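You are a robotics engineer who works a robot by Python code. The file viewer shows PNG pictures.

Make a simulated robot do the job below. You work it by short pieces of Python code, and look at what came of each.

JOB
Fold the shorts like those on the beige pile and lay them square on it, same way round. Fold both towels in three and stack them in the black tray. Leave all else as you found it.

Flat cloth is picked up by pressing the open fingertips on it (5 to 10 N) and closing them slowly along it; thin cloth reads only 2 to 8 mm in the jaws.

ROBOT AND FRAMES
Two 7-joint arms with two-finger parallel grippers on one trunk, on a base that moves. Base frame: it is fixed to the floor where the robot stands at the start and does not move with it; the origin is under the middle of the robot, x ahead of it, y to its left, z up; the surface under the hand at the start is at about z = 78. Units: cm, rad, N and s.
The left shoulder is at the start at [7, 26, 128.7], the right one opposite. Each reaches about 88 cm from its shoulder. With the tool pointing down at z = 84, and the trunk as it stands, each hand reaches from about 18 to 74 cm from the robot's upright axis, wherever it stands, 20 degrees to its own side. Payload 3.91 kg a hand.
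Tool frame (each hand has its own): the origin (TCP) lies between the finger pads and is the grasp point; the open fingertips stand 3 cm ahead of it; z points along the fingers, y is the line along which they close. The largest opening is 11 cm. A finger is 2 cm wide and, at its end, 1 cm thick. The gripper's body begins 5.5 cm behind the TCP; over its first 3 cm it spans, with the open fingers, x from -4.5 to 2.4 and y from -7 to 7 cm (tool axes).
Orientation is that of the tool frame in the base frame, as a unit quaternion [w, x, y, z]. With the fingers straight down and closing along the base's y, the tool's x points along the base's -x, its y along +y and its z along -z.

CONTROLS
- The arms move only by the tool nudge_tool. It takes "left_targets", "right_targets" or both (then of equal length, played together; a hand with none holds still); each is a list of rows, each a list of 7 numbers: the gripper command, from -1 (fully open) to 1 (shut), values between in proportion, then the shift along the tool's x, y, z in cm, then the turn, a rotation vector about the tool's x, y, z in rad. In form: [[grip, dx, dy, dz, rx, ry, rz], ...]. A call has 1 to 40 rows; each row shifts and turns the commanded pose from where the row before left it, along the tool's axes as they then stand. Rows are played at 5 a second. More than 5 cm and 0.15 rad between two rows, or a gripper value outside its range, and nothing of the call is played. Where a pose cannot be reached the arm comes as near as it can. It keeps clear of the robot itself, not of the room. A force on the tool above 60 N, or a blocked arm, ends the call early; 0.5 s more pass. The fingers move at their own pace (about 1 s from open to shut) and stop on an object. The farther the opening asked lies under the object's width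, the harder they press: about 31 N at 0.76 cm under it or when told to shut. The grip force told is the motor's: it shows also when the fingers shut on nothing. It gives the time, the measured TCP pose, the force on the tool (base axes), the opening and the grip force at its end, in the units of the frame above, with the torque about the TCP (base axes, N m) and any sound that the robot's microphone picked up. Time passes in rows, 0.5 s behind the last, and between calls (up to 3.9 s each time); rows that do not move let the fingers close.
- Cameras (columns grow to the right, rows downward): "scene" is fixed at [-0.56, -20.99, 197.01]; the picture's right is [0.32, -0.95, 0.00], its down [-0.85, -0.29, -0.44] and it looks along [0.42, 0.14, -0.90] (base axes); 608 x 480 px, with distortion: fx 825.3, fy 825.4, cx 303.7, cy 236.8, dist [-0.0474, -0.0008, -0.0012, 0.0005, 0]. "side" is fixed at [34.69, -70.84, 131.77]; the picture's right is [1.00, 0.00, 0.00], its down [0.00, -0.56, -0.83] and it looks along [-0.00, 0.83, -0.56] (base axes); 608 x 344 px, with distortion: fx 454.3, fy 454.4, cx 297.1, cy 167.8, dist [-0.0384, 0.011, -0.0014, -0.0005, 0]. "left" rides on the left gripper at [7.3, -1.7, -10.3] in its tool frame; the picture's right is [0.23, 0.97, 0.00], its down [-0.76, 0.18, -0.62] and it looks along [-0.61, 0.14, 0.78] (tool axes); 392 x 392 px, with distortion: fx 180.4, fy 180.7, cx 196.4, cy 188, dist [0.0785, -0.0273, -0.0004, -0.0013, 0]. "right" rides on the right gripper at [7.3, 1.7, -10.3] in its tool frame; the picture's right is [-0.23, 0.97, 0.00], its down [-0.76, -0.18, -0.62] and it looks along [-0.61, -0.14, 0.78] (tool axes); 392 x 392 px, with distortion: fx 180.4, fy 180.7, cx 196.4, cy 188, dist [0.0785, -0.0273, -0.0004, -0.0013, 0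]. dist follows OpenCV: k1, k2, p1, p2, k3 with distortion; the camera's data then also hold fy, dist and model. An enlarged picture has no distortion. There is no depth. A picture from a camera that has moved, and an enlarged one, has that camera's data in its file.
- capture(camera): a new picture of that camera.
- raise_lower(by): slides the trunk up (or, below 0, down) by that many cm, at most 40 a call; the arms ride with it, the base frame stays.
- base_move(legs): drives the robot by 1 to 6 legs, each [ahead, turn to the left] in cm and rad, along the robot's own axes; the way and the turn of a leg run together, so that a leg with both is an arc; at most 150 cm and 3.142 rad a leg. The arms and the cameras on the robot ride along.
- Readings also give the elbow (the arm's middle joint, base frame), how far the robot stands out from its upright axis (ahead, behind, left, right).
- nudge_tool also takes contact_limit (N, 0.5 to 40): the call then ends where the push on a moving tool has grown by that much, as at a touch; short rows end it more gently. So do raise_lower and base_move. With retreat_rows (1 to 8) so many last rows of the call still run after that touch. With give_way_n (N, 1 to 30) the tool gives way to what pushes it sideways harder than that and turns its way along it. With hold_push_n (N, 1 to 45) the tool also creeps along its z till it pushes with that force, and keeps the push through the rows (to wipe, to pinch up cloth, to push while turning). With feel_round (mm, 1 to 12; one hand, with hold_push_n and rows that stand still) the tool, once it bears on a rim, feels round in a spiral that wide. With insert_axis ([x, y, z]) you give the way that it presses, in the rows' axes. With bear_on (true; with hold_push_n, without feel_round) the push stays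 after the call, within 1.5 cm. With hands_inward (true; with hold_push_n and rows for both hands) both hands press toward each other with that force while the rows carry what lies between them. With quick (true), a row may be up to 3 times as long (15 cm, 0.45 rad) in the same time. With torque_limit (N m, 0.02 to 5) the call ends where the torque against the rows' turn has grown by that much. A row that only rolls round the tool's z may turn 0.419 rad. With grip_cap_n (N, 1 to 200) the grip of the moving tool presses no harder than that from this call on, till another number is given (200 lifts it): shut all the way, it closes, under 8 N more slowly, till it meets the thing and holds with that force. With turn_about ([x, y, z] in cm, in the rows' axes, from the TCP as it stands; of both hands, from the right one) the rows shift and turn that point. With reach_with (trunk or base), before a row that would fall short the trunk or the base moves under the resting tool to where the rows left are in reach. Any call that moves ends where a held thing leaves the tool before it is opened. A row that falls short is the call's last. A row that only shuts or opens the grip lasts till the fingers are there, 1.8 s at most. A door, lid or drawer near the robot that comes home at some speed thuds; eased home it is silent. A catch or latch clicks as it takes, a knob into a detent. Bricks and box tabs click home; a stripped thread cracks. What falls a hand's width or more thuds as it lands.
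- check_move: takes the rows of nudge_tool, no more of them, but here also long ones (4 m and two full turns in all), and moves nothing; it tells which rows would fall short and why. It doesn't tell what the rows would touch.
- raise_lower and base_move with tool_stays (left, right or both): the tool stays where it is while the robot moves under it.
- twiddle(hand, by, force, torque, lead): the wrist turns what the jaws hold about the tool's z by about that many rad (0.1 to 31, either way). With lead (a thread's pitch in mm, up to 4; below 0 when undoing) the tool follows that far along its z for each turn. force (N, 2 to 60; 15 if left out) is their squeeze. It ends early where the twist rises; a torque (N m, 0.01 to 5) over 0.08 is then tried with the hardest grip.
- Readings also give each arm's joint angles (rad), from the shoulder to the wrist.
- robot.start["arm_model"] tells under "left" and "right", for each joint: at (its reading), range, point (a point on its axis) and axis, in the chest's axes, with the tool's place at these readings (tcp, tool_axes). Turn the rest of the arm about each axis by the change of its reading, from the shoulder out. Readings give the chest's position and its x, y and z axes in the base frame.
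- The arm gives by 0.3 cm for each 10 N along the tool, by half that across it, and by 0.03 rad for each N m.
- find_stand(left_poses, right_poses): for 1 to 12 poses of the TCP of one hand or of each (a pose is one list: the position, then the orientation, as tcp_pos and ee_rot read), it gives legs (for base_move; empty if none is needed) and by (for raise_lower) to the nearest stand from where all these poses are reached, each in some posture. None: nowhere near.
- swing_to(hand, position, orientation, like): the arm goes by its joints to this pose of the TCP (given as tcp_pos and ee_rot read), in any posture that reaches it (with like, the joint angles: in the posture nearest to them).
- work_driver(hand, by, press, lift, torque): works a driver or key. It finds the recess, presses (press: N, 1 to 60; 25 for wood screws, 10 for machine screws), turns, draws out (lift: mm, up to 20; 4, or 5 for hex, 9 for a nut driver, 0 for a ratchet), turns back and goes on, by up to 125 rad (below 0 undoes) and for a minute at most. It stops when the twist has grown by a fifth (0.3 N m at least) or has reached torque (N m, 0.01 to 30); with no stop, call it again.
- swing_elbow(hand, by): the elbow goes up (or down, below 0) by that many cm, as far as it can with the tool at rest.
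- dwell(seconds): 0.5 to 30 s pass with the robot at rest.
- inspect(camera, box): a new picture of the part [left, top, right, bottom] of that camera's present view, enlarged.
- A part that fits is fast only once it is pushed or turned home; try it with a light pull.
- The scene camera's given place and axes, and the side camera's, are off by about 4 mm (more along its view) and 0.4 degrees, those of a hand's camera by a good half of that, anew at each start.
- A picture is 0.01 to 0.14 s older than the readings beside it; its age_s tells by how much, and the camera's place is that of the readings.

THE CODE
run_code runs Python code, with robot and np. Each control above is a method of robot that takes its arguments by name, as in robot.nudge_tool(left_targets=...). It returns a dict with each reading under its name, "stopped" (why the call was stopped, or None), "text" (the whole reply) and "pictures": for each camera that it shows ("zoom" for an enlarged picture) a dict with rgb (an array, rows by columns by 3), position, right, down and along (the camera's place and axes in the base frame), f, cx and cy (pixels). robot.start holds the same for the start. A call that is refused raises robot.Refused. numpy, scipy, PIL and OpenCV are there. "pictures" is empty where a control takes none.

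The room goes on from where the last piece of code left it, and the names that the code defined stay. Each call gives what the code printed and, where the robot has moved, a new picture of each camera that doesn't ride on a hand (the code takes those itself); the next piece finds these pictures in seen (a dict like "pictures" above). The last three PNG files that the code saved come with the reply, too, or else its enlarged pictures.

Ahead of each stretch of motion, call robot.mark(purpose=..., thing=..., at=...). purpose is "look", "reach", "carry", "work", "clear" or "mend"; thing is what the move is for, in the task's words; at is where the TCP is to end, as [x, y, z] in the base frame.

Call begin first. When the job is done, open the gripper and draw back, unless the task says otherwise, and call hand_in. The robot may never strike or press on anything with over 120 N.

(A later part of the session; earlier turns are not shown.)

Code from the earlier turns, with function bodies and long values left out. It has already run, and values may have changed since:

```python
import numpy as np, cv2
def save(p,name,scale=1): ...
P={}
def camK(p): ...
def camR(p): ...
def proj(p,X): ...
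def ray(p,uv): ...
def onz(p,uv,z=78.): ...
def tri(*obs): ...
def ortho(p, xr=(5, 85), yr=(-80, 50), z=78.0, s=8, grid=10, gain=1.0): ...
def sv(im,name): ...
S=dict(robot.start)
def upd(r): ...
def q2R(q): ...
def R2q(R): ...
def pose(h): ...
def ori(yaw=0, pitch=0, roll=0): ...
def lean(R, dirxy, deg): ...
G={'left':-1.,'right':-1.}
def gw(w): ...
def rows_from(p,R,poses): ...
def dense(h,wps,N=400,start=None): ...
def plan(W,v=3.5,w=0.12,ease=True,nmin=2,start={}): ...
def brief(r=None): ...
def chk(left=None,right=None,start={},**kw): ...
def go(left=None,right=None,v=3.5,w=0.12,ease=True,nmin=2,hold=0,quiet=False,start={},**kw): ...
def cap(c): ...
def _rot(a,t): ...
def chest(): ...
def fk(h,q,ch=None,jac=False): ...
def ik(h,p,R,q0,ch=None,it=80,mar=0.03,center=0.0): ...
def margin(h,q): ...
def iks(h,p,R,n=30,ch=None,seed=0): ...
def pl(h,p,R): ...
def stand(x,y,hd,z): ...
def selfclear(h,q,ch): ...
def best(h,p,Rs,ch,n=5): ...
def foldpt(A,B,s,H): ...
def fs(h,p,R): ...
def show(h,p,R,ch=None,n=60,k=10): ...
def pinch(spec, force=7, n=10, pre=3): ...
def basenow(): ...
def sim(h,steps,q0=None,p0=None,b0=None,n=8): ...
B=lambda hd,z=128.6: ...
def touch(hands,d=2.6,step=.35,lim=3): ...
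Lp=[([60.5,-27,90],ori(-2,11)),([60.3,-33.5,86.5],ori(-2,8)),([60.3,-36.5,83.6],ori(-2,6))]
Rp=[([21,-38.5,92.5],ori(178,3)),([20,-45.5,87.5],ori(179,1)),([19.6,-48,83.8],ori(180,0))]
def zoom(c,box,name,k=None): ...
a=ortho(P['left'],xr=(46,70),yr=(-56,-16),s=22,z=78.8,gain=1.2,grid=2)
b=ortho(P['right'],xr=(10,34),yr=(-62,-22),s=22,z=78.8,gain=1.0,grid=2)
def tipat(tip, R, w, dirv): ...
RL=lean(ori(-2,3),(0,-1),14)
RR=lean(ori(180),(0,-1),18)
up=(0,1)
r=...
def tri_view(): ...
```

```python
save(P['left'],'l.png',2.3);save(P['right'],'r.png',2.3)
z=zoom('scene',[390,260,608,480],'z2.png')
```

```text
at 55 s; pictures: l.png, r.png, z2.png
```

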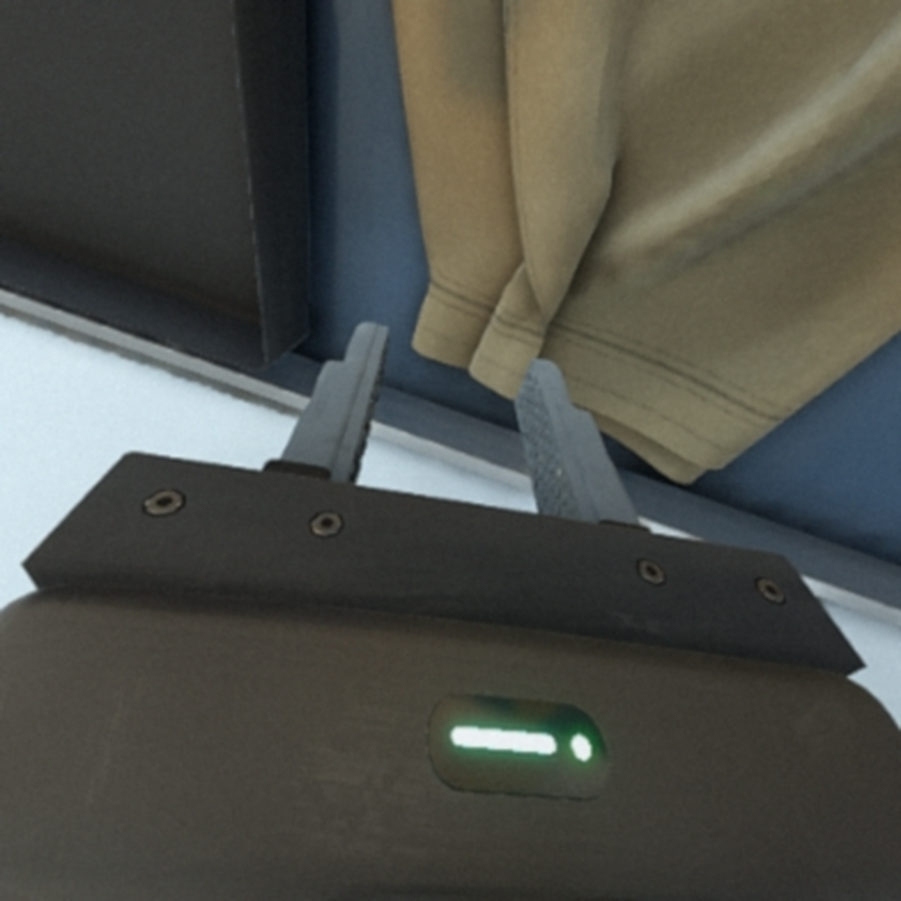

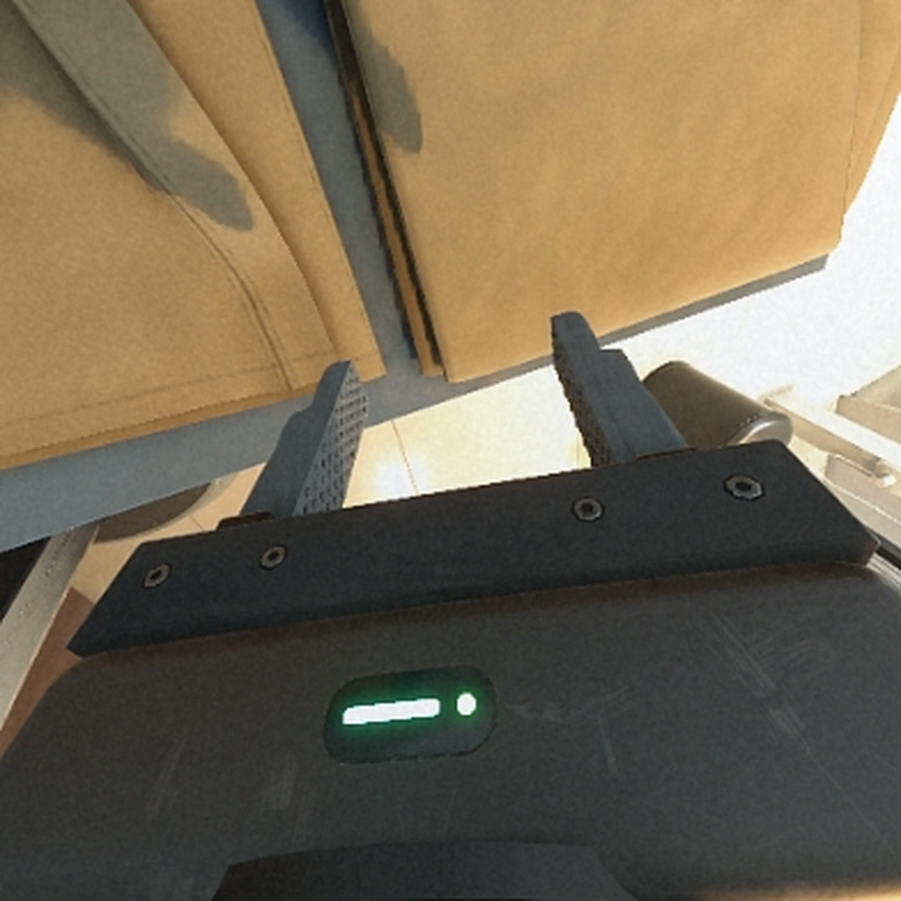

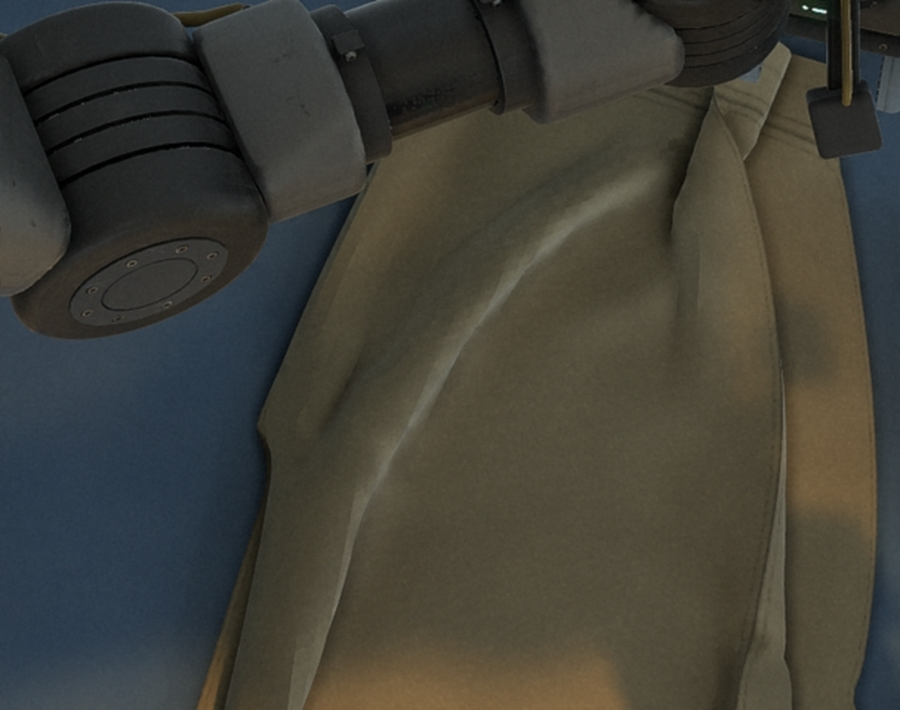

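```python
z=zoom('left',[100,0,300,200],'z1.png');z=zoom('right',[40,0,240,200],'z2.png');z=zoom('side',[150,270,400,344],'z3.png',2)
```

```text
at 55 s; pictures: z1.png, z2.png, z3.png
```

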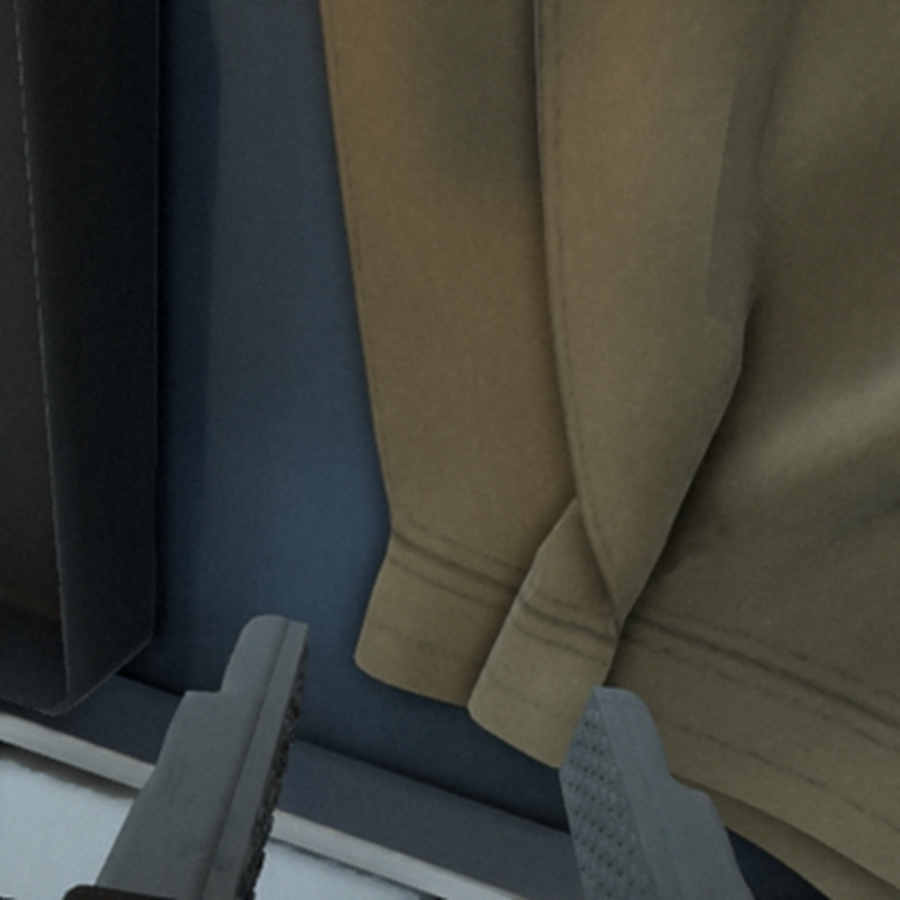

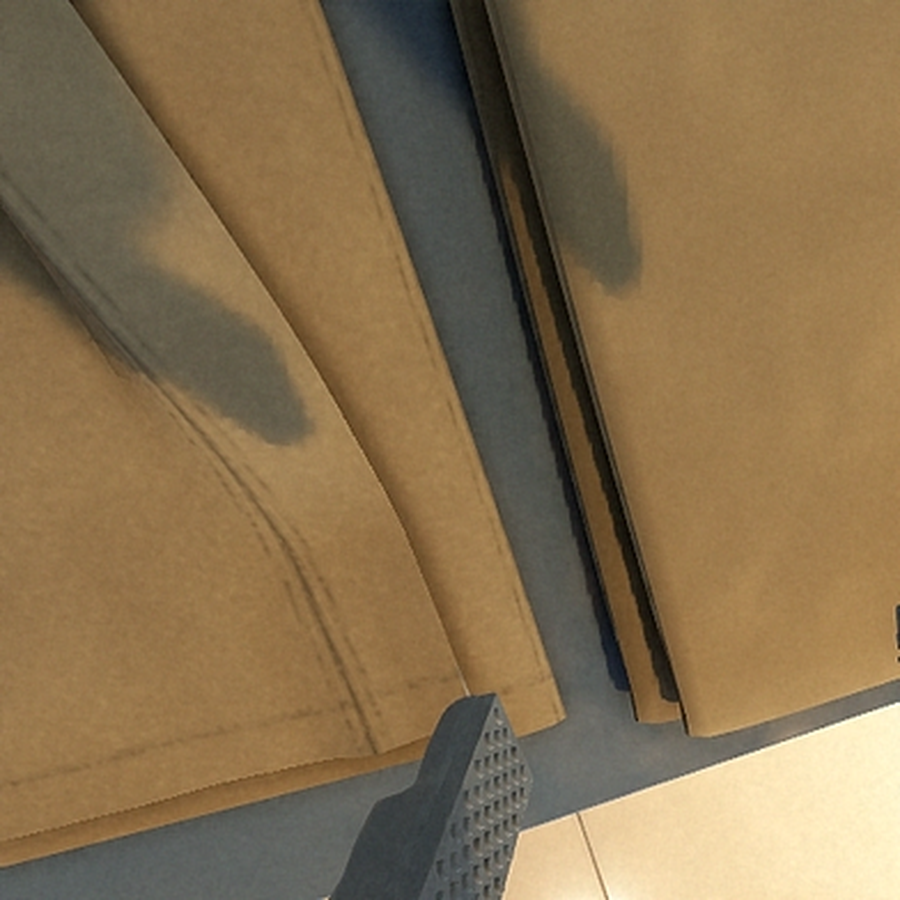

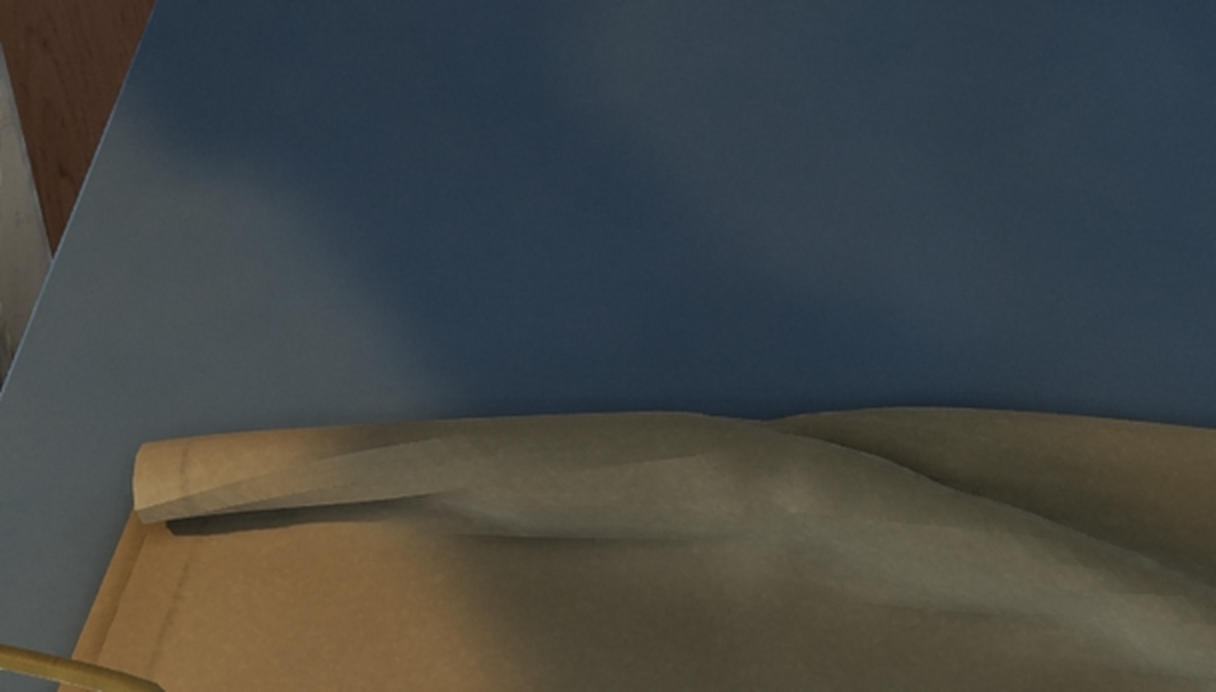

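```python
g4=gw(4.4)
Lp=[([54,-43.3,86.5],ori(-92,10),g4)];Rp=[([20.8,-48.4,86],ori(90),g4)]
r=chk(left=Lp+[([54,-43.3,82],ori(-92,10)),([52,-46,86],ori(-92,14)),([52,-49,82],ori(-92,14))],right=Rp+[([20.8,-48.4,82],ori(90)),([22.8,-51,86],ori(90)),([22.8,-53.5,82],ori(90))],w=.14)
if 'every row' in r['text']:
    robot.mark(purpose='mend',thing='shorts, side seam of the top half',at=[54,-43.3,86.5])
    go(left=Lp,right=Rp,w=.14)
    cap('left');cap('right')
    a=ortho(P['left'],xr=(42,68),yr=(-58,-28),s=22,z=79.3,gain=1.2,grid=2);b=ortho(P['right'],xr=(10,36),yr=(-60,-30),s=22,z=79.3,gain=1.0,grid=2);sv(np.hstack([a,b]),'o3.png')
    save(P['left'],'l.png',2);save(P['right'],'r.png',2)
```

```text
18 rows: every row is in reach
left [54.06, -43.33, 86.51] z [-0.01 -0.17 -0.98] y [ 1.   -0.04 -0.01] F [0.2, 0.0, -0.3] w 4.37 gf 0.0 elb [37.0, -14.9, 104.0] q [0.791, -0.009, 0.171, 0.916, -0.478, -1.576, -0.283]
right [20.88, -48.42, 86.02] z [ 0.    0.01 -1.  ] y [-1.    0.01 -0.  ] F [-0.3, -0.2, 0.0] w 4.33 gf 0.0 elb [-1.4, -50.9, 119.7] q [1.356, 0.075, -1.785, 1.204, -1.276, -0.113, 0.173]
t 58.6 chest [-4.9, -0.01, 128.48] base [-4.81, -0.09, -0.966]
  > left joints allow a turn about the tool's z of: [4.887, -6.109]
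  > right joints allow a turn about the tool's z of: [2.967, -3.491]
at 59 s; pictures: scene, side, o3.png, l.png, r.png
```

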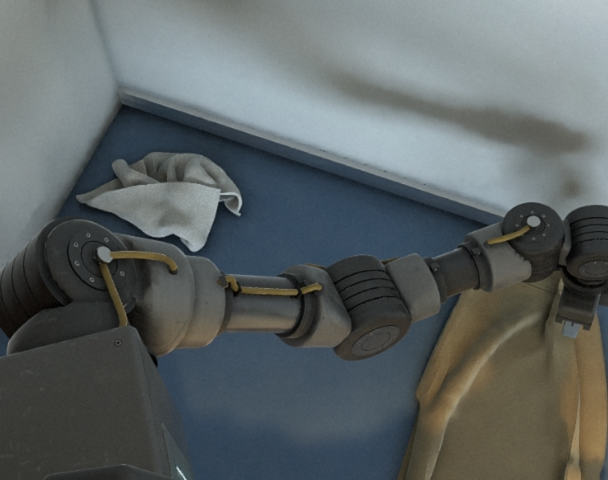

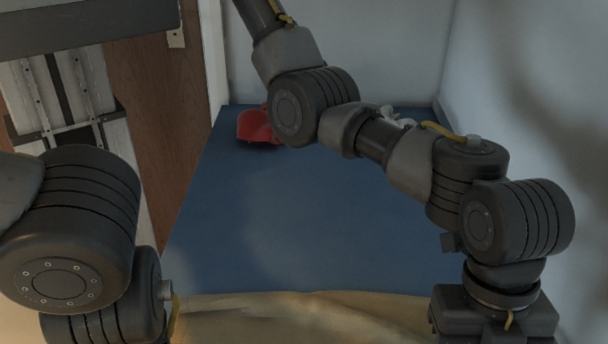

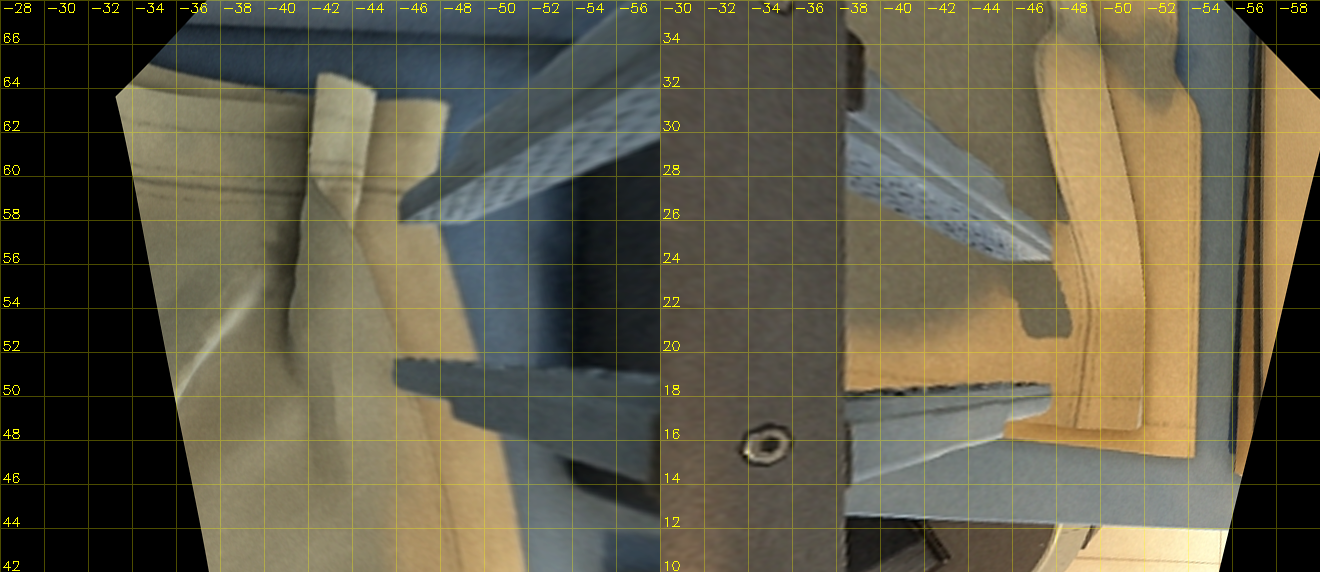

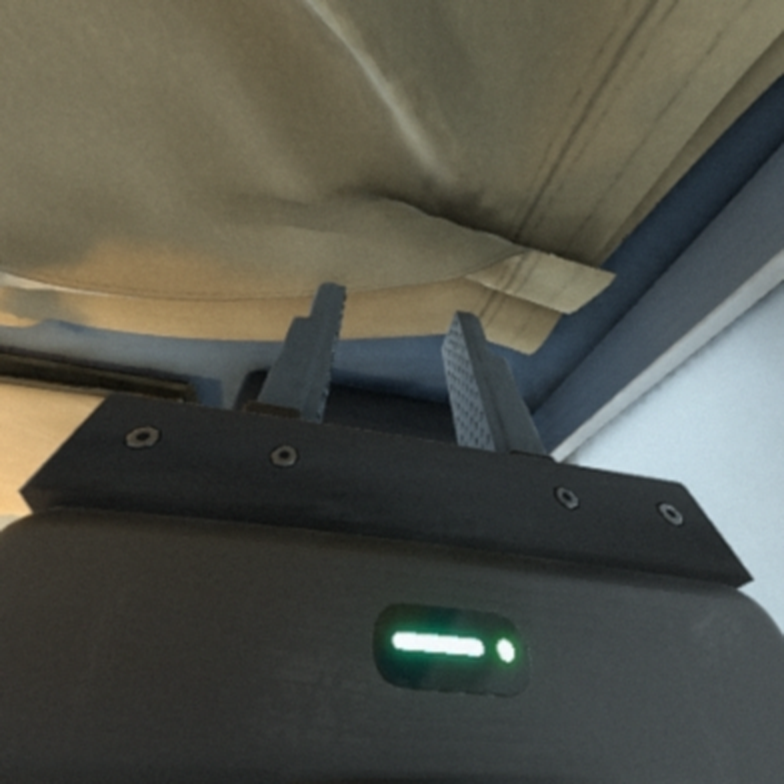

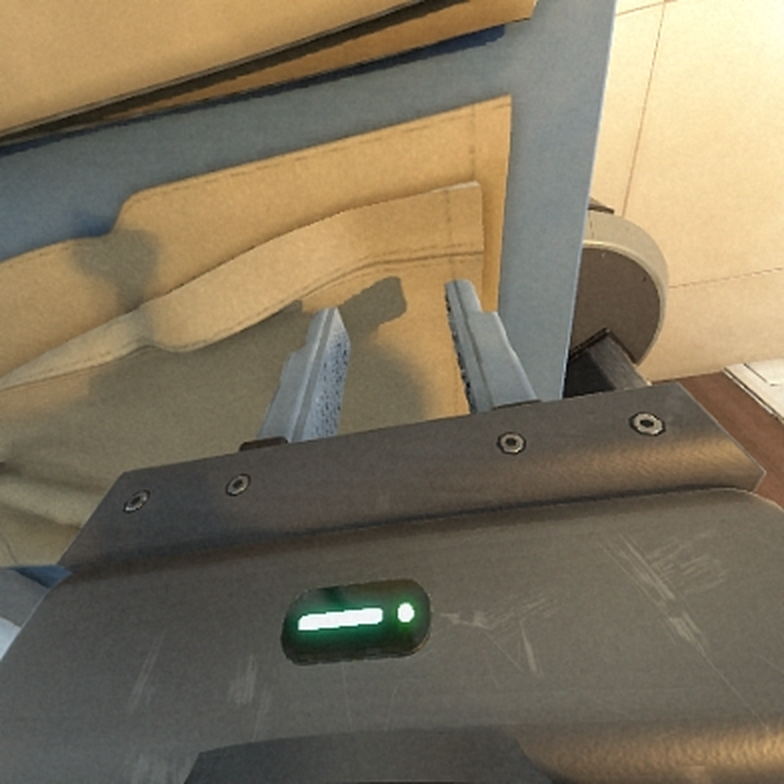

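```python
robot.mark(purpose='mend',thing='shorts, pinch the side seam at the hem',at=[22.3,-48.5,81.9])
go(right=[([20.8,-48.5,83],ori(90))],quiet=True,v=1.5)
touch(['right'],d=1.8,step=.15,lim=1.2)
r=upd(robot.dwell(seconds=.5));print(S['right_wrist_force'],S['right_tcp_pos'])
cap('right');save(P['right'],'r.png',2)
```

```text
touch stopped in row 11 (right hand): the force on the tool changed by as much as was asked; the commanded pose now lies on the row's line, as far along as the tool got [('right', [20.79, -48.51, 81.68], [-0.2, -0.3, 0.9])]
[-0.1, -0.4, 0.7] [20.78, -48.51, 81.69]
at 63 s; pictures: scene, side, r.png
```

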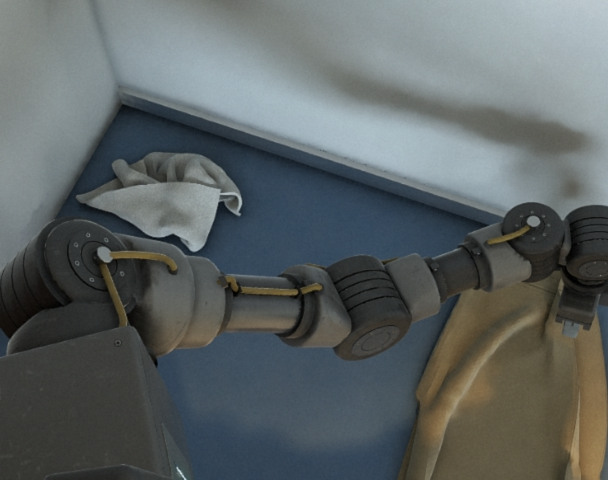

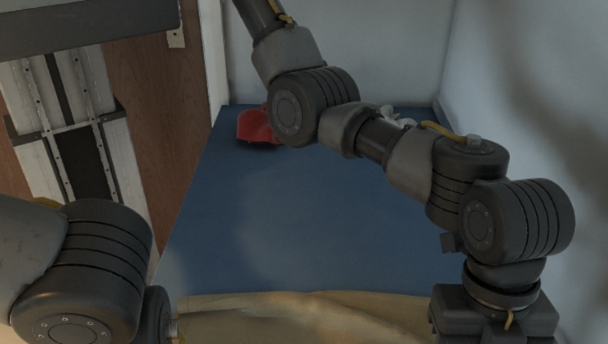

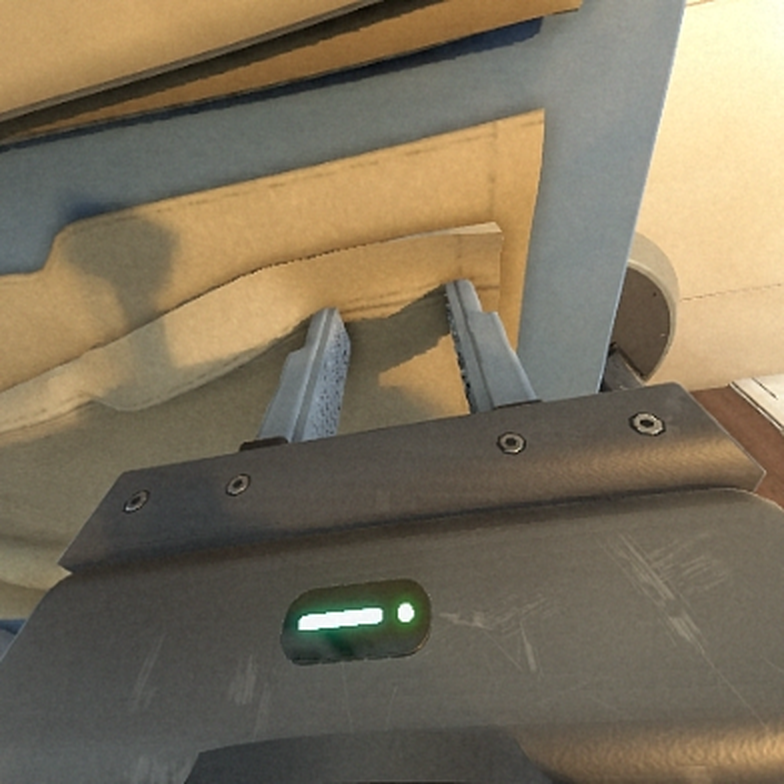

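```python
def close_at(spec,n=8,to=1.0,**kw):
    rows={}
    for h,sh in spec.items():
        p,R=pose(h);d=R.inv().apply([sh[0],sh[1],sh[2] if len(sh)>2 else 0])/n;g0=G[h]
        rows[h+'_targets']=[[float(g0+(to-g0)*(i+1)/n),float(d[0]),float(d[1]),float(d[2]),0,0,0] for i in range(n)]+[[to,0,0,0,0,0,0]]*1
    r=upd(robot.nudge_tool(**rows,**kw))
    for h in spec: G[h]=to
    brief(r);return r
close_at({'right':(1.6,0)})
cap('right');save(P['right'],'r.png',2);z=zoom('right',[100,40,290,230],'z1.png')
```

```text
left [54.05, -43.32, 86.52] z [-0.01 -0.18 -0.98] y [ 1.   -0.04 -0.01] F [0.5, -0.1, -0.3] w 4.37 gf 0.0 elb [37.0, -14.9, 104.0] q [0.791, -0.009, 0.171, 0.916, -0.478, -1.576, -0.283]
right [22.36, -48.53, 81.67] z [ 0.  0. -1.] y [-1. -0.  0.] F [-0.7, -0.2, 0.9] w 0.26 gf 11.3 elb [0.7, -48.4, 117.1] q [1.288, -0.007, -1.838, 1.004, -1.197, -0.101, 0.058]
t 65.2 chest [-4.92, -0.01, 128.48] base [-4.81, -0.09, -0.966]
  > right joints allow a turn about the tool's z of: [3.142, -3.491]
at 65 s; pictures: scene, side, r.png, z1.png
```

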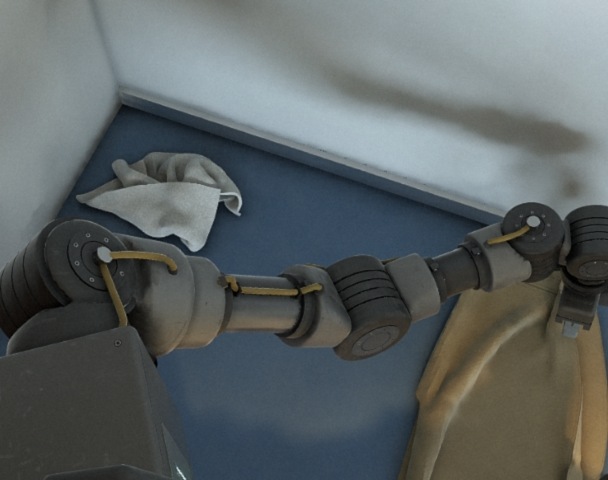

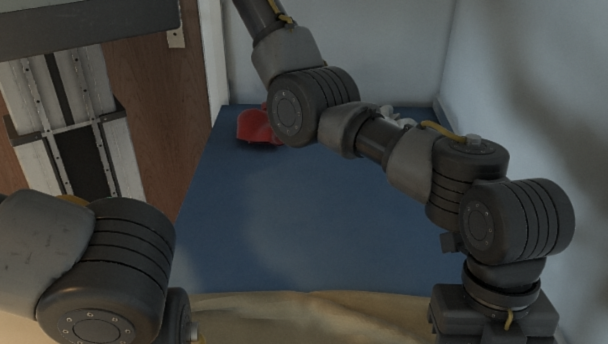

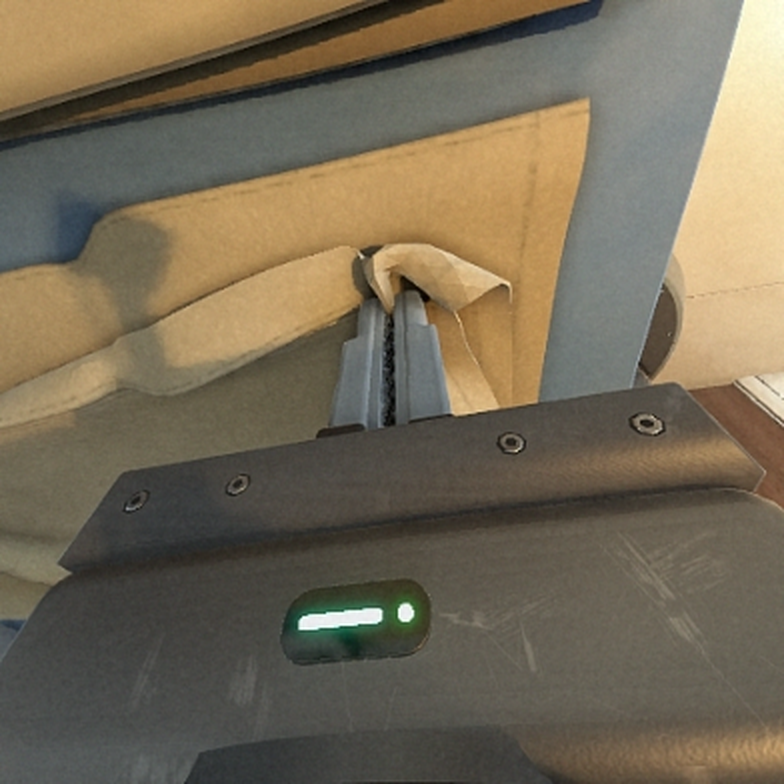

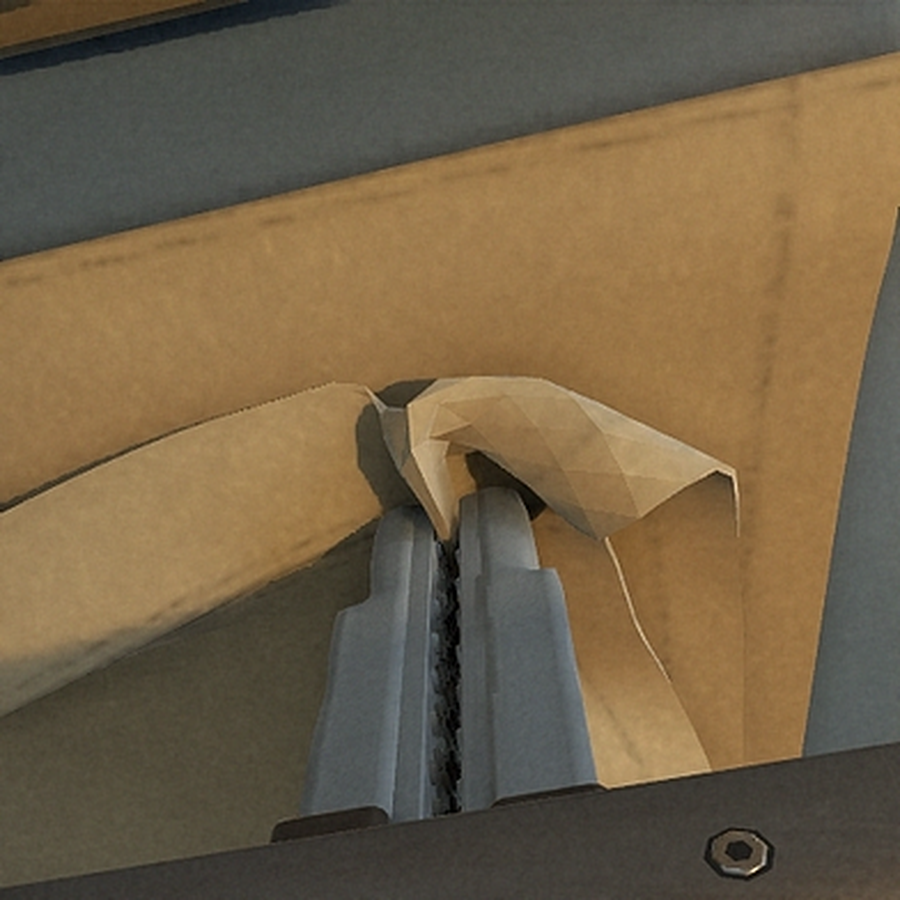

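```python
robot.mark(purpose='mend',thing='shorts, pinch the side seam at the waist',at=[53.4,-43,82])
go(left=[([54.2,-43.0,83.4],ori(-98,8))],quiet=True,v=1.5)
touch(['left'],d=1.8,step=.15,lim=1.0)
close_at({'left':(-.8,0)})
cap('left');save(P['left'],'l.png',2)
```

```text
touch stopped in row 8 (left hand): the force on the tool changed by as much as was asked; the commanded pose now lies on the row's line, as far along as the tool got [('left', [54.21, -43.0, 82.47], [0.1, 0.3, 0.5])]
left [53.41, -43.02, 82.47] z [-0.02 -0.14 -0.99] y [ 0.99 -0.14  0.  ] F [0.0, -0.4, 0.8] w 0.22 gf 31.2 elb [37.8, -14.6, 104.2] q [0.796, 0.017, 0.086, 0.775, -0.473, -1.461, -0.342]
right [22.37, -48.52, 81.67] z [ 0.  0. -1.] y [-1. -0. -0.] F [-0.6, -0.1, 0.6] w 0.26 gf 11.8 elb [0.7, -48.4, 117.1] q [1.288, -0.007, -1.838, 1.005, -1.196, -0.101, 0.058]
t 70.7 chest [-4.92, -0.01, 128.48] base [-4.81, -0.09, -0.966]
  > left joints allow a turn about the tool's z of: [3.491, -5.061]
at 71 s; pictures: scene, side, l.png
```

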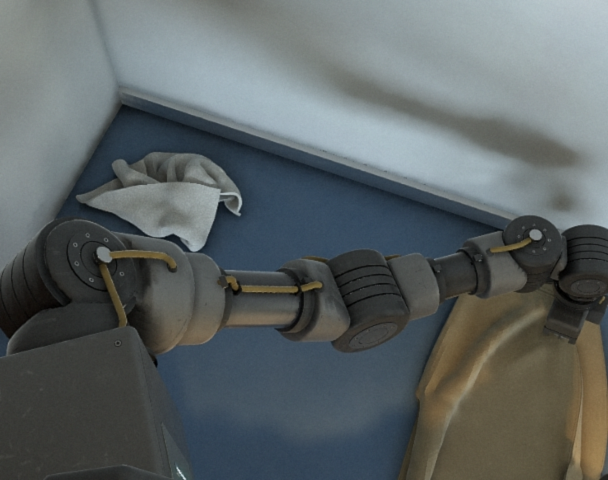

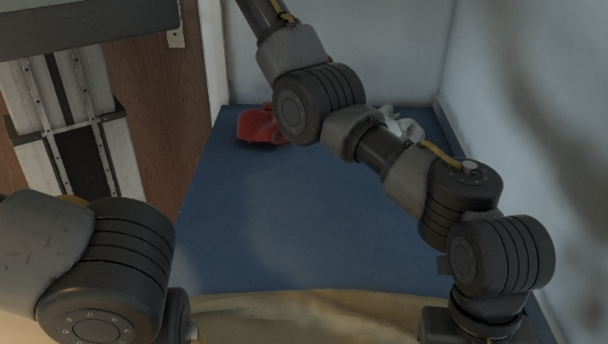

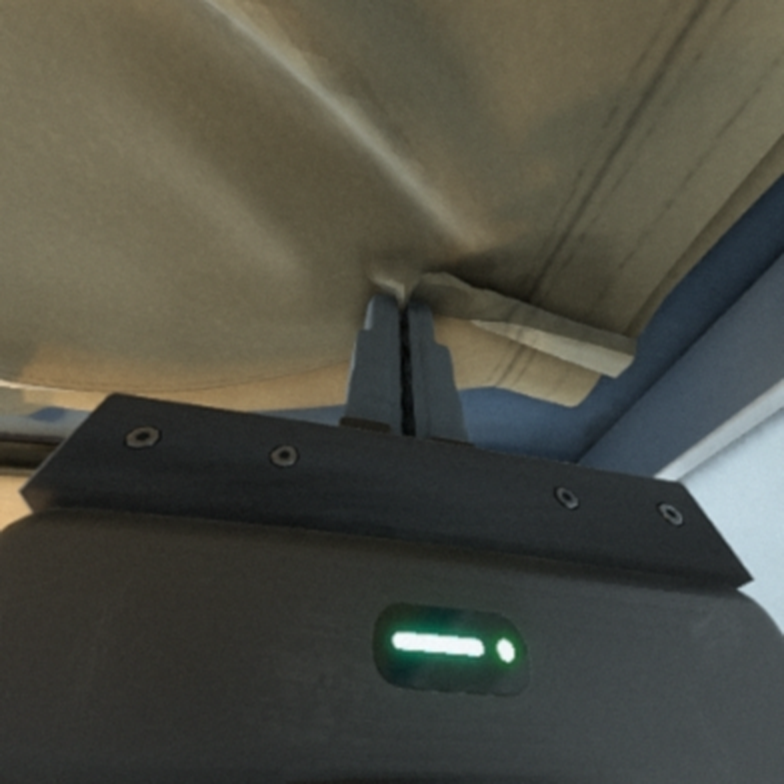

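```python
robot.mark(purpose='mend',thing='shorts, draw the top half out flat',at=[53,-48.2,83.5])
RL=ori(-98,13);RR=ori(90)
Lp=[([53.3,-43.5,87],ori(-98,11)),([53.2,-46,89.5],RL),([53,-47.8,86.5],RL),([53,-48.3,84],RL)];Rp=[([22.3,-49,86],RR),([22.2,-51,88.5],RR),([22.1,-52.8,86],RR),([22,-53.3,83.5],RR)]
r=chk(left=Lp,right=Rp,v=1.5)
if 'every row' in r['text']:
    go(left=Lp,right=Rp,v=1.5)
    cap('left');cap('right');cap('scene')
    save(P['left'],'l.png',2);save(P['right'],'r.png',2);zoom('scene',[390,260,608,480],'z2.png')
```

```text
12 rows: every row is in reach
left [53.01, -48.24, 84.01] z [-0.03 -0.22 -0.98] y [ 0.99 -0.14  0.  ] F [0.2, 0.2, -0.2] w 0.22 gf 31.4 elb [38.6, -17.9, 108.8] q [0.942, -0.01, 0.052, 0.52, -0.374, -1.279, -0.398]
right [21.99, -53.31, 83.48] z [ 0.  0. -1.] y [-1. -0. -0.] F [0.2, 0.5, 0.0] w 0.26 gf 11.9 elb [0.9, -49.2, 119.9] q [1.372, -0.003, -1.976, 0.922, -1.127, 0.077, 0.012]
t 73.8 chest [-4.91, -0.02, 128.52] base [-4.81, -0.09, -0.966]
  > left joints allow a turn about the tool's z of: [2.793, -4.363]
  > right joints allow a turn about the tool's z of: [3.316, -3.316]
at 74 s; pictures: scene, side, l.png, r.png, z2.png
```

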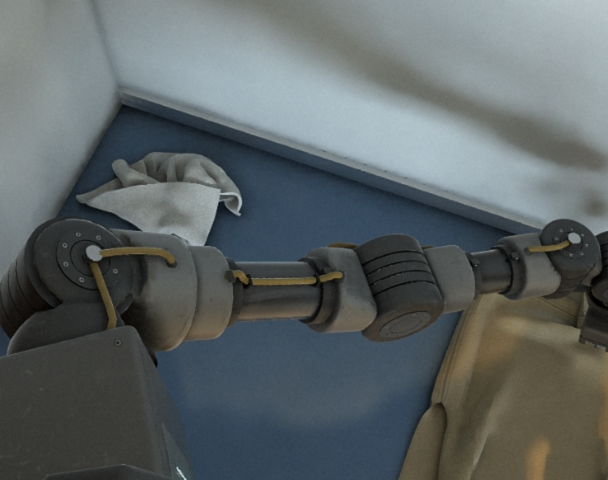

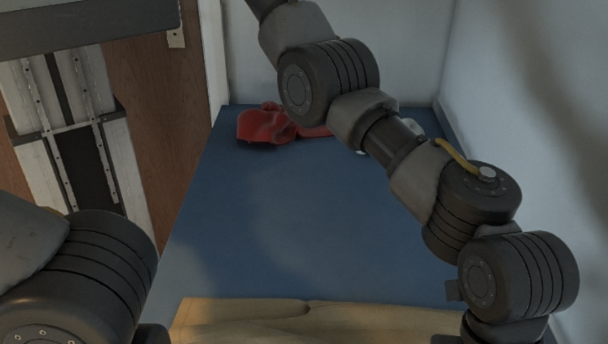

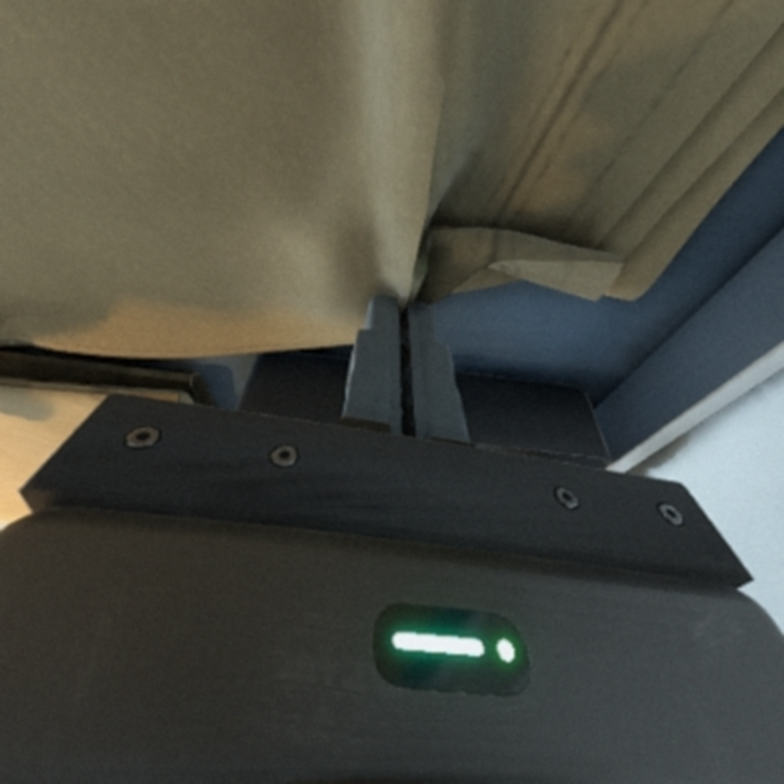

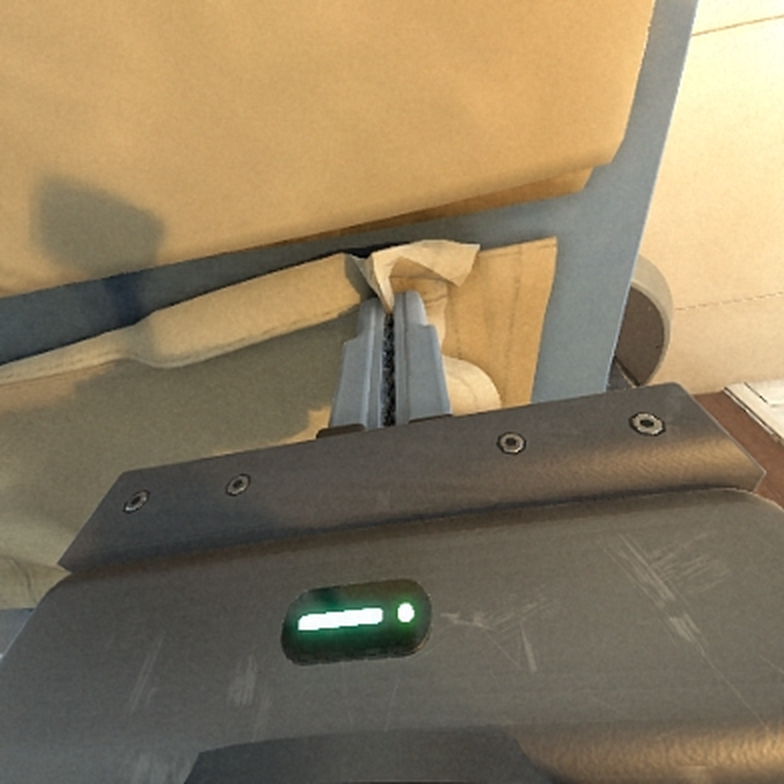

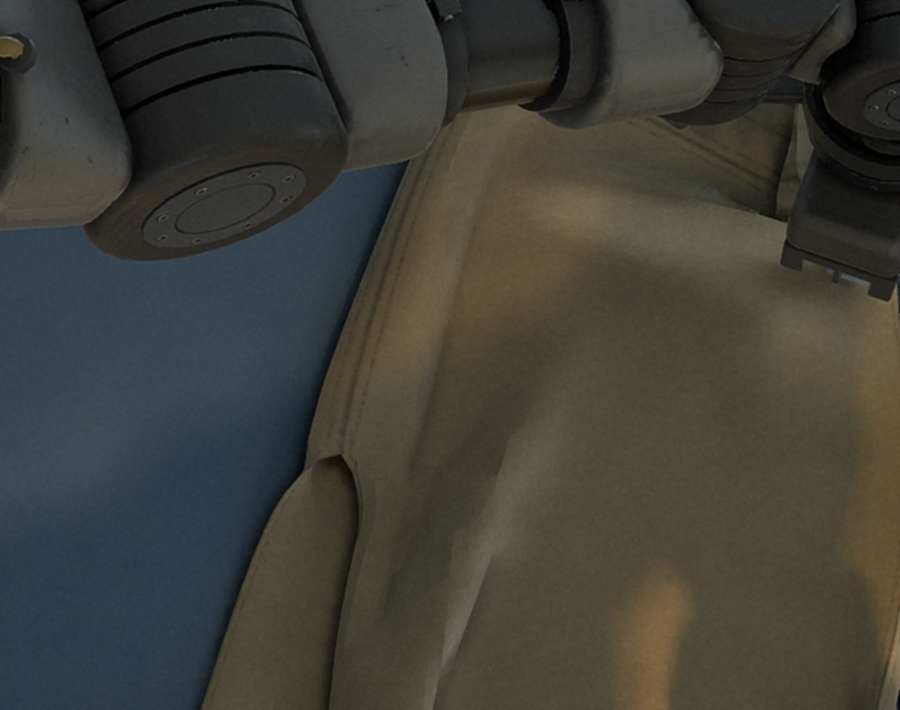

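```python
sv(ortho(P['scene'],xr=(10,70),yr=(-60,0),s=14,z=78.8,gain=1.4,grid=5),'o1.png')
for lp,rp in [(([53,-29,103.5],ori(-95,30)),([22.5,-30,107],ori(90,0))),(([53,-29,103.5],ori(-80,35)),([22.5,-31,106],ori(90,15))),(([53,-29,103.5],ori(-95,40)),([22.5,-31,106],ori(90,25)))]:
    chk(left=[lp],right=[rp])
```

```text
12 rows: every row is in reach
12 rows: every row is in reach
12 rows: every row is in reach
at 74 s; pictures: scene, side, o1.png
```

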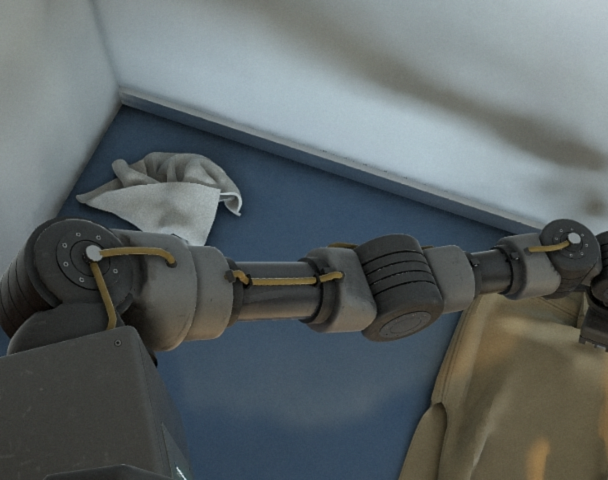

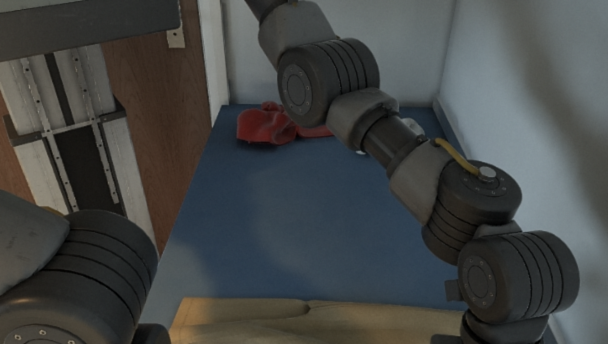

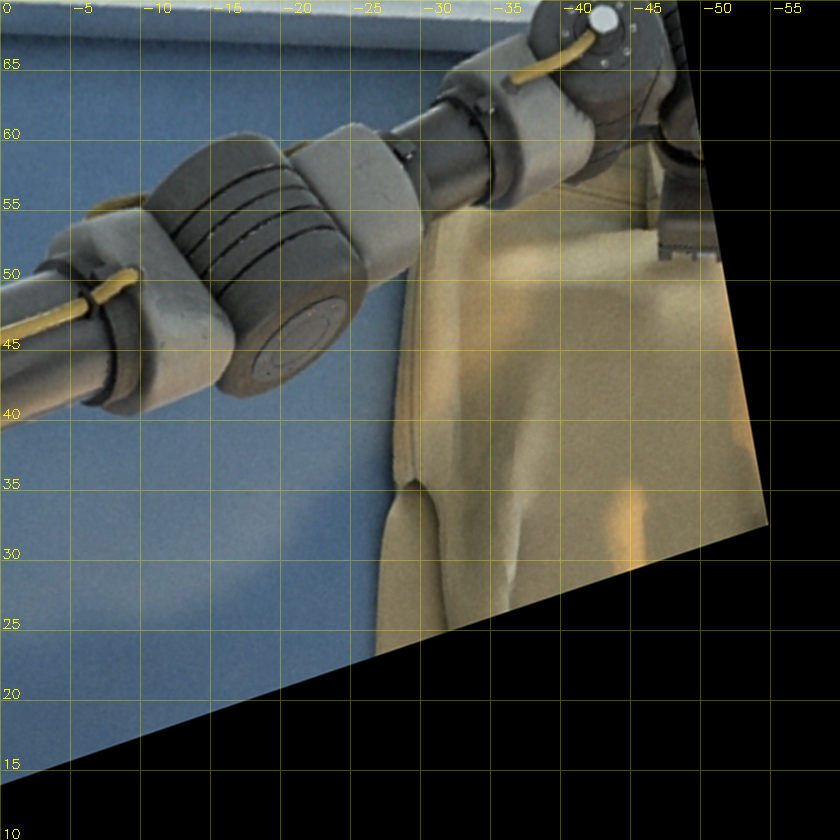

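```python
robot.mark(purpose='mend',thing='shorts, let the top half hang straight',at=[53,-28.3,103])
Lp=[([53,-40,93],ori(-96,19)),([53,-28.3,103],ori(-95,28))];Rp=[([22.2,-42.5,95],ori(90,0)),([22.5,-28.5,108],ori(90,0))]
r=chk(left=Lp,right=Rp,v=3)
if 'every row' in r['text']:
    go(left=Lp,right=Rp,v=3)
    cap('side');save(P['side'],'s.png',2);cap('left');cap('right');sv(np.hstack([P['left']['rgb'],P['right']['rgb']]),'lr.png')
```

```text
14 rows: left hand would fall short: row 10, 11, 12, 13, 14 (row 10: joint 6 at its end (1 is at the shoulder); short by 0.5 cm and 0.0 rad; another posture of the arm reaches the last pose; with reach_with the robot looks for a place from which the rows are in reach)
at 74 s; pictures: scene, side
```

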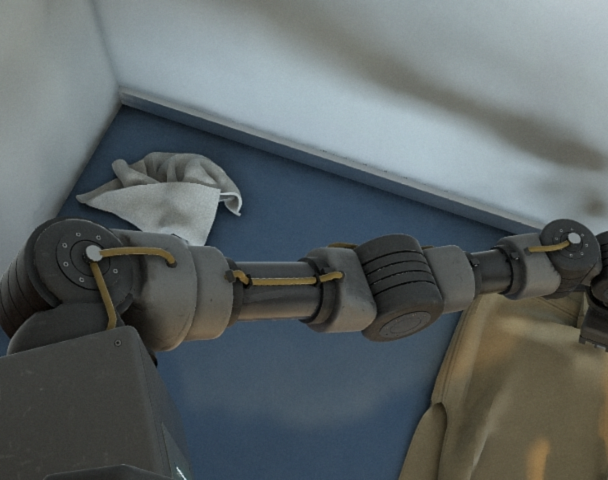

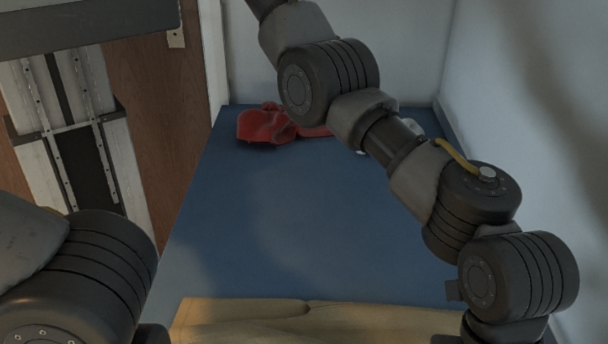

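```python
def run(left=None,right=None,v=3.5,w=.12,**kw):
    r=chk(left=left,right=right,v=v,w=w)
    if 'every row' not in r['text']: raise RuntimeError('not in reach')
    return go(left=left,right=right,v=v,w=w,**kw)
def lr(k=1.6,name='lr.png'):
    cap('left');cap('right');im=np.hstack([P['left']['rgb'][:290],P['right']['rgb'][:290]]);sv(cv2.resize(im,None,fx=k,fy=k,interpolation=cv2.INTER_CUBIC),name)
robot.mark(purpose='mend',thing='shorts, let the top half hang straight',at=[53,-28.2,102.7])
Lp=[([53,-40,93],ori(-92,22)),([53,-28.2,102.7],ori(-85,33))];Rp=[([22.2,-42.5,95],ori(90,0)),([22.5,-28.5,108],ori(90,0))]
run(left=Lp,right=Rp,v=3)
cap('side');save(P['side'],'s.png',2);lr()
```

```text
14 rows: every row is in reach
left [53.22, -28.17, 102.59] z [ 0.04 -0.55 -0.84] y [ 1.    0.08 -0.01] F [0.4, 0.1, -1.0] w 0.22 gf 31.5 elb [57.6, 8.7, 120.5] q [1.148, 1.004, -1.063, 1.946, -1.222, -0.332, 1.815]
right [22.64, -28.43, 108.01] z [-0.  0. -1.] y [-1.    0.01  0.  ] F [0.2, -0.1, -0.4] w 0.26 gf 10.8 elb [5.1, -43.4, 141.0] q [1.937, -0.18, -1.766, 1.808, -1.232, 0.293, 1.038]
t 78.3 chest [-4.88, -0.02, 128.41] base [-4.81, -0.09, -0.968]
  > left joints allow a turn about the tool's z of: [4.887, -1.222]
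  > right joints allow a turn about the tool's z of: [1.92, -4.189]
at 80 s; pictures: scene, side, s.png, lr.png
```

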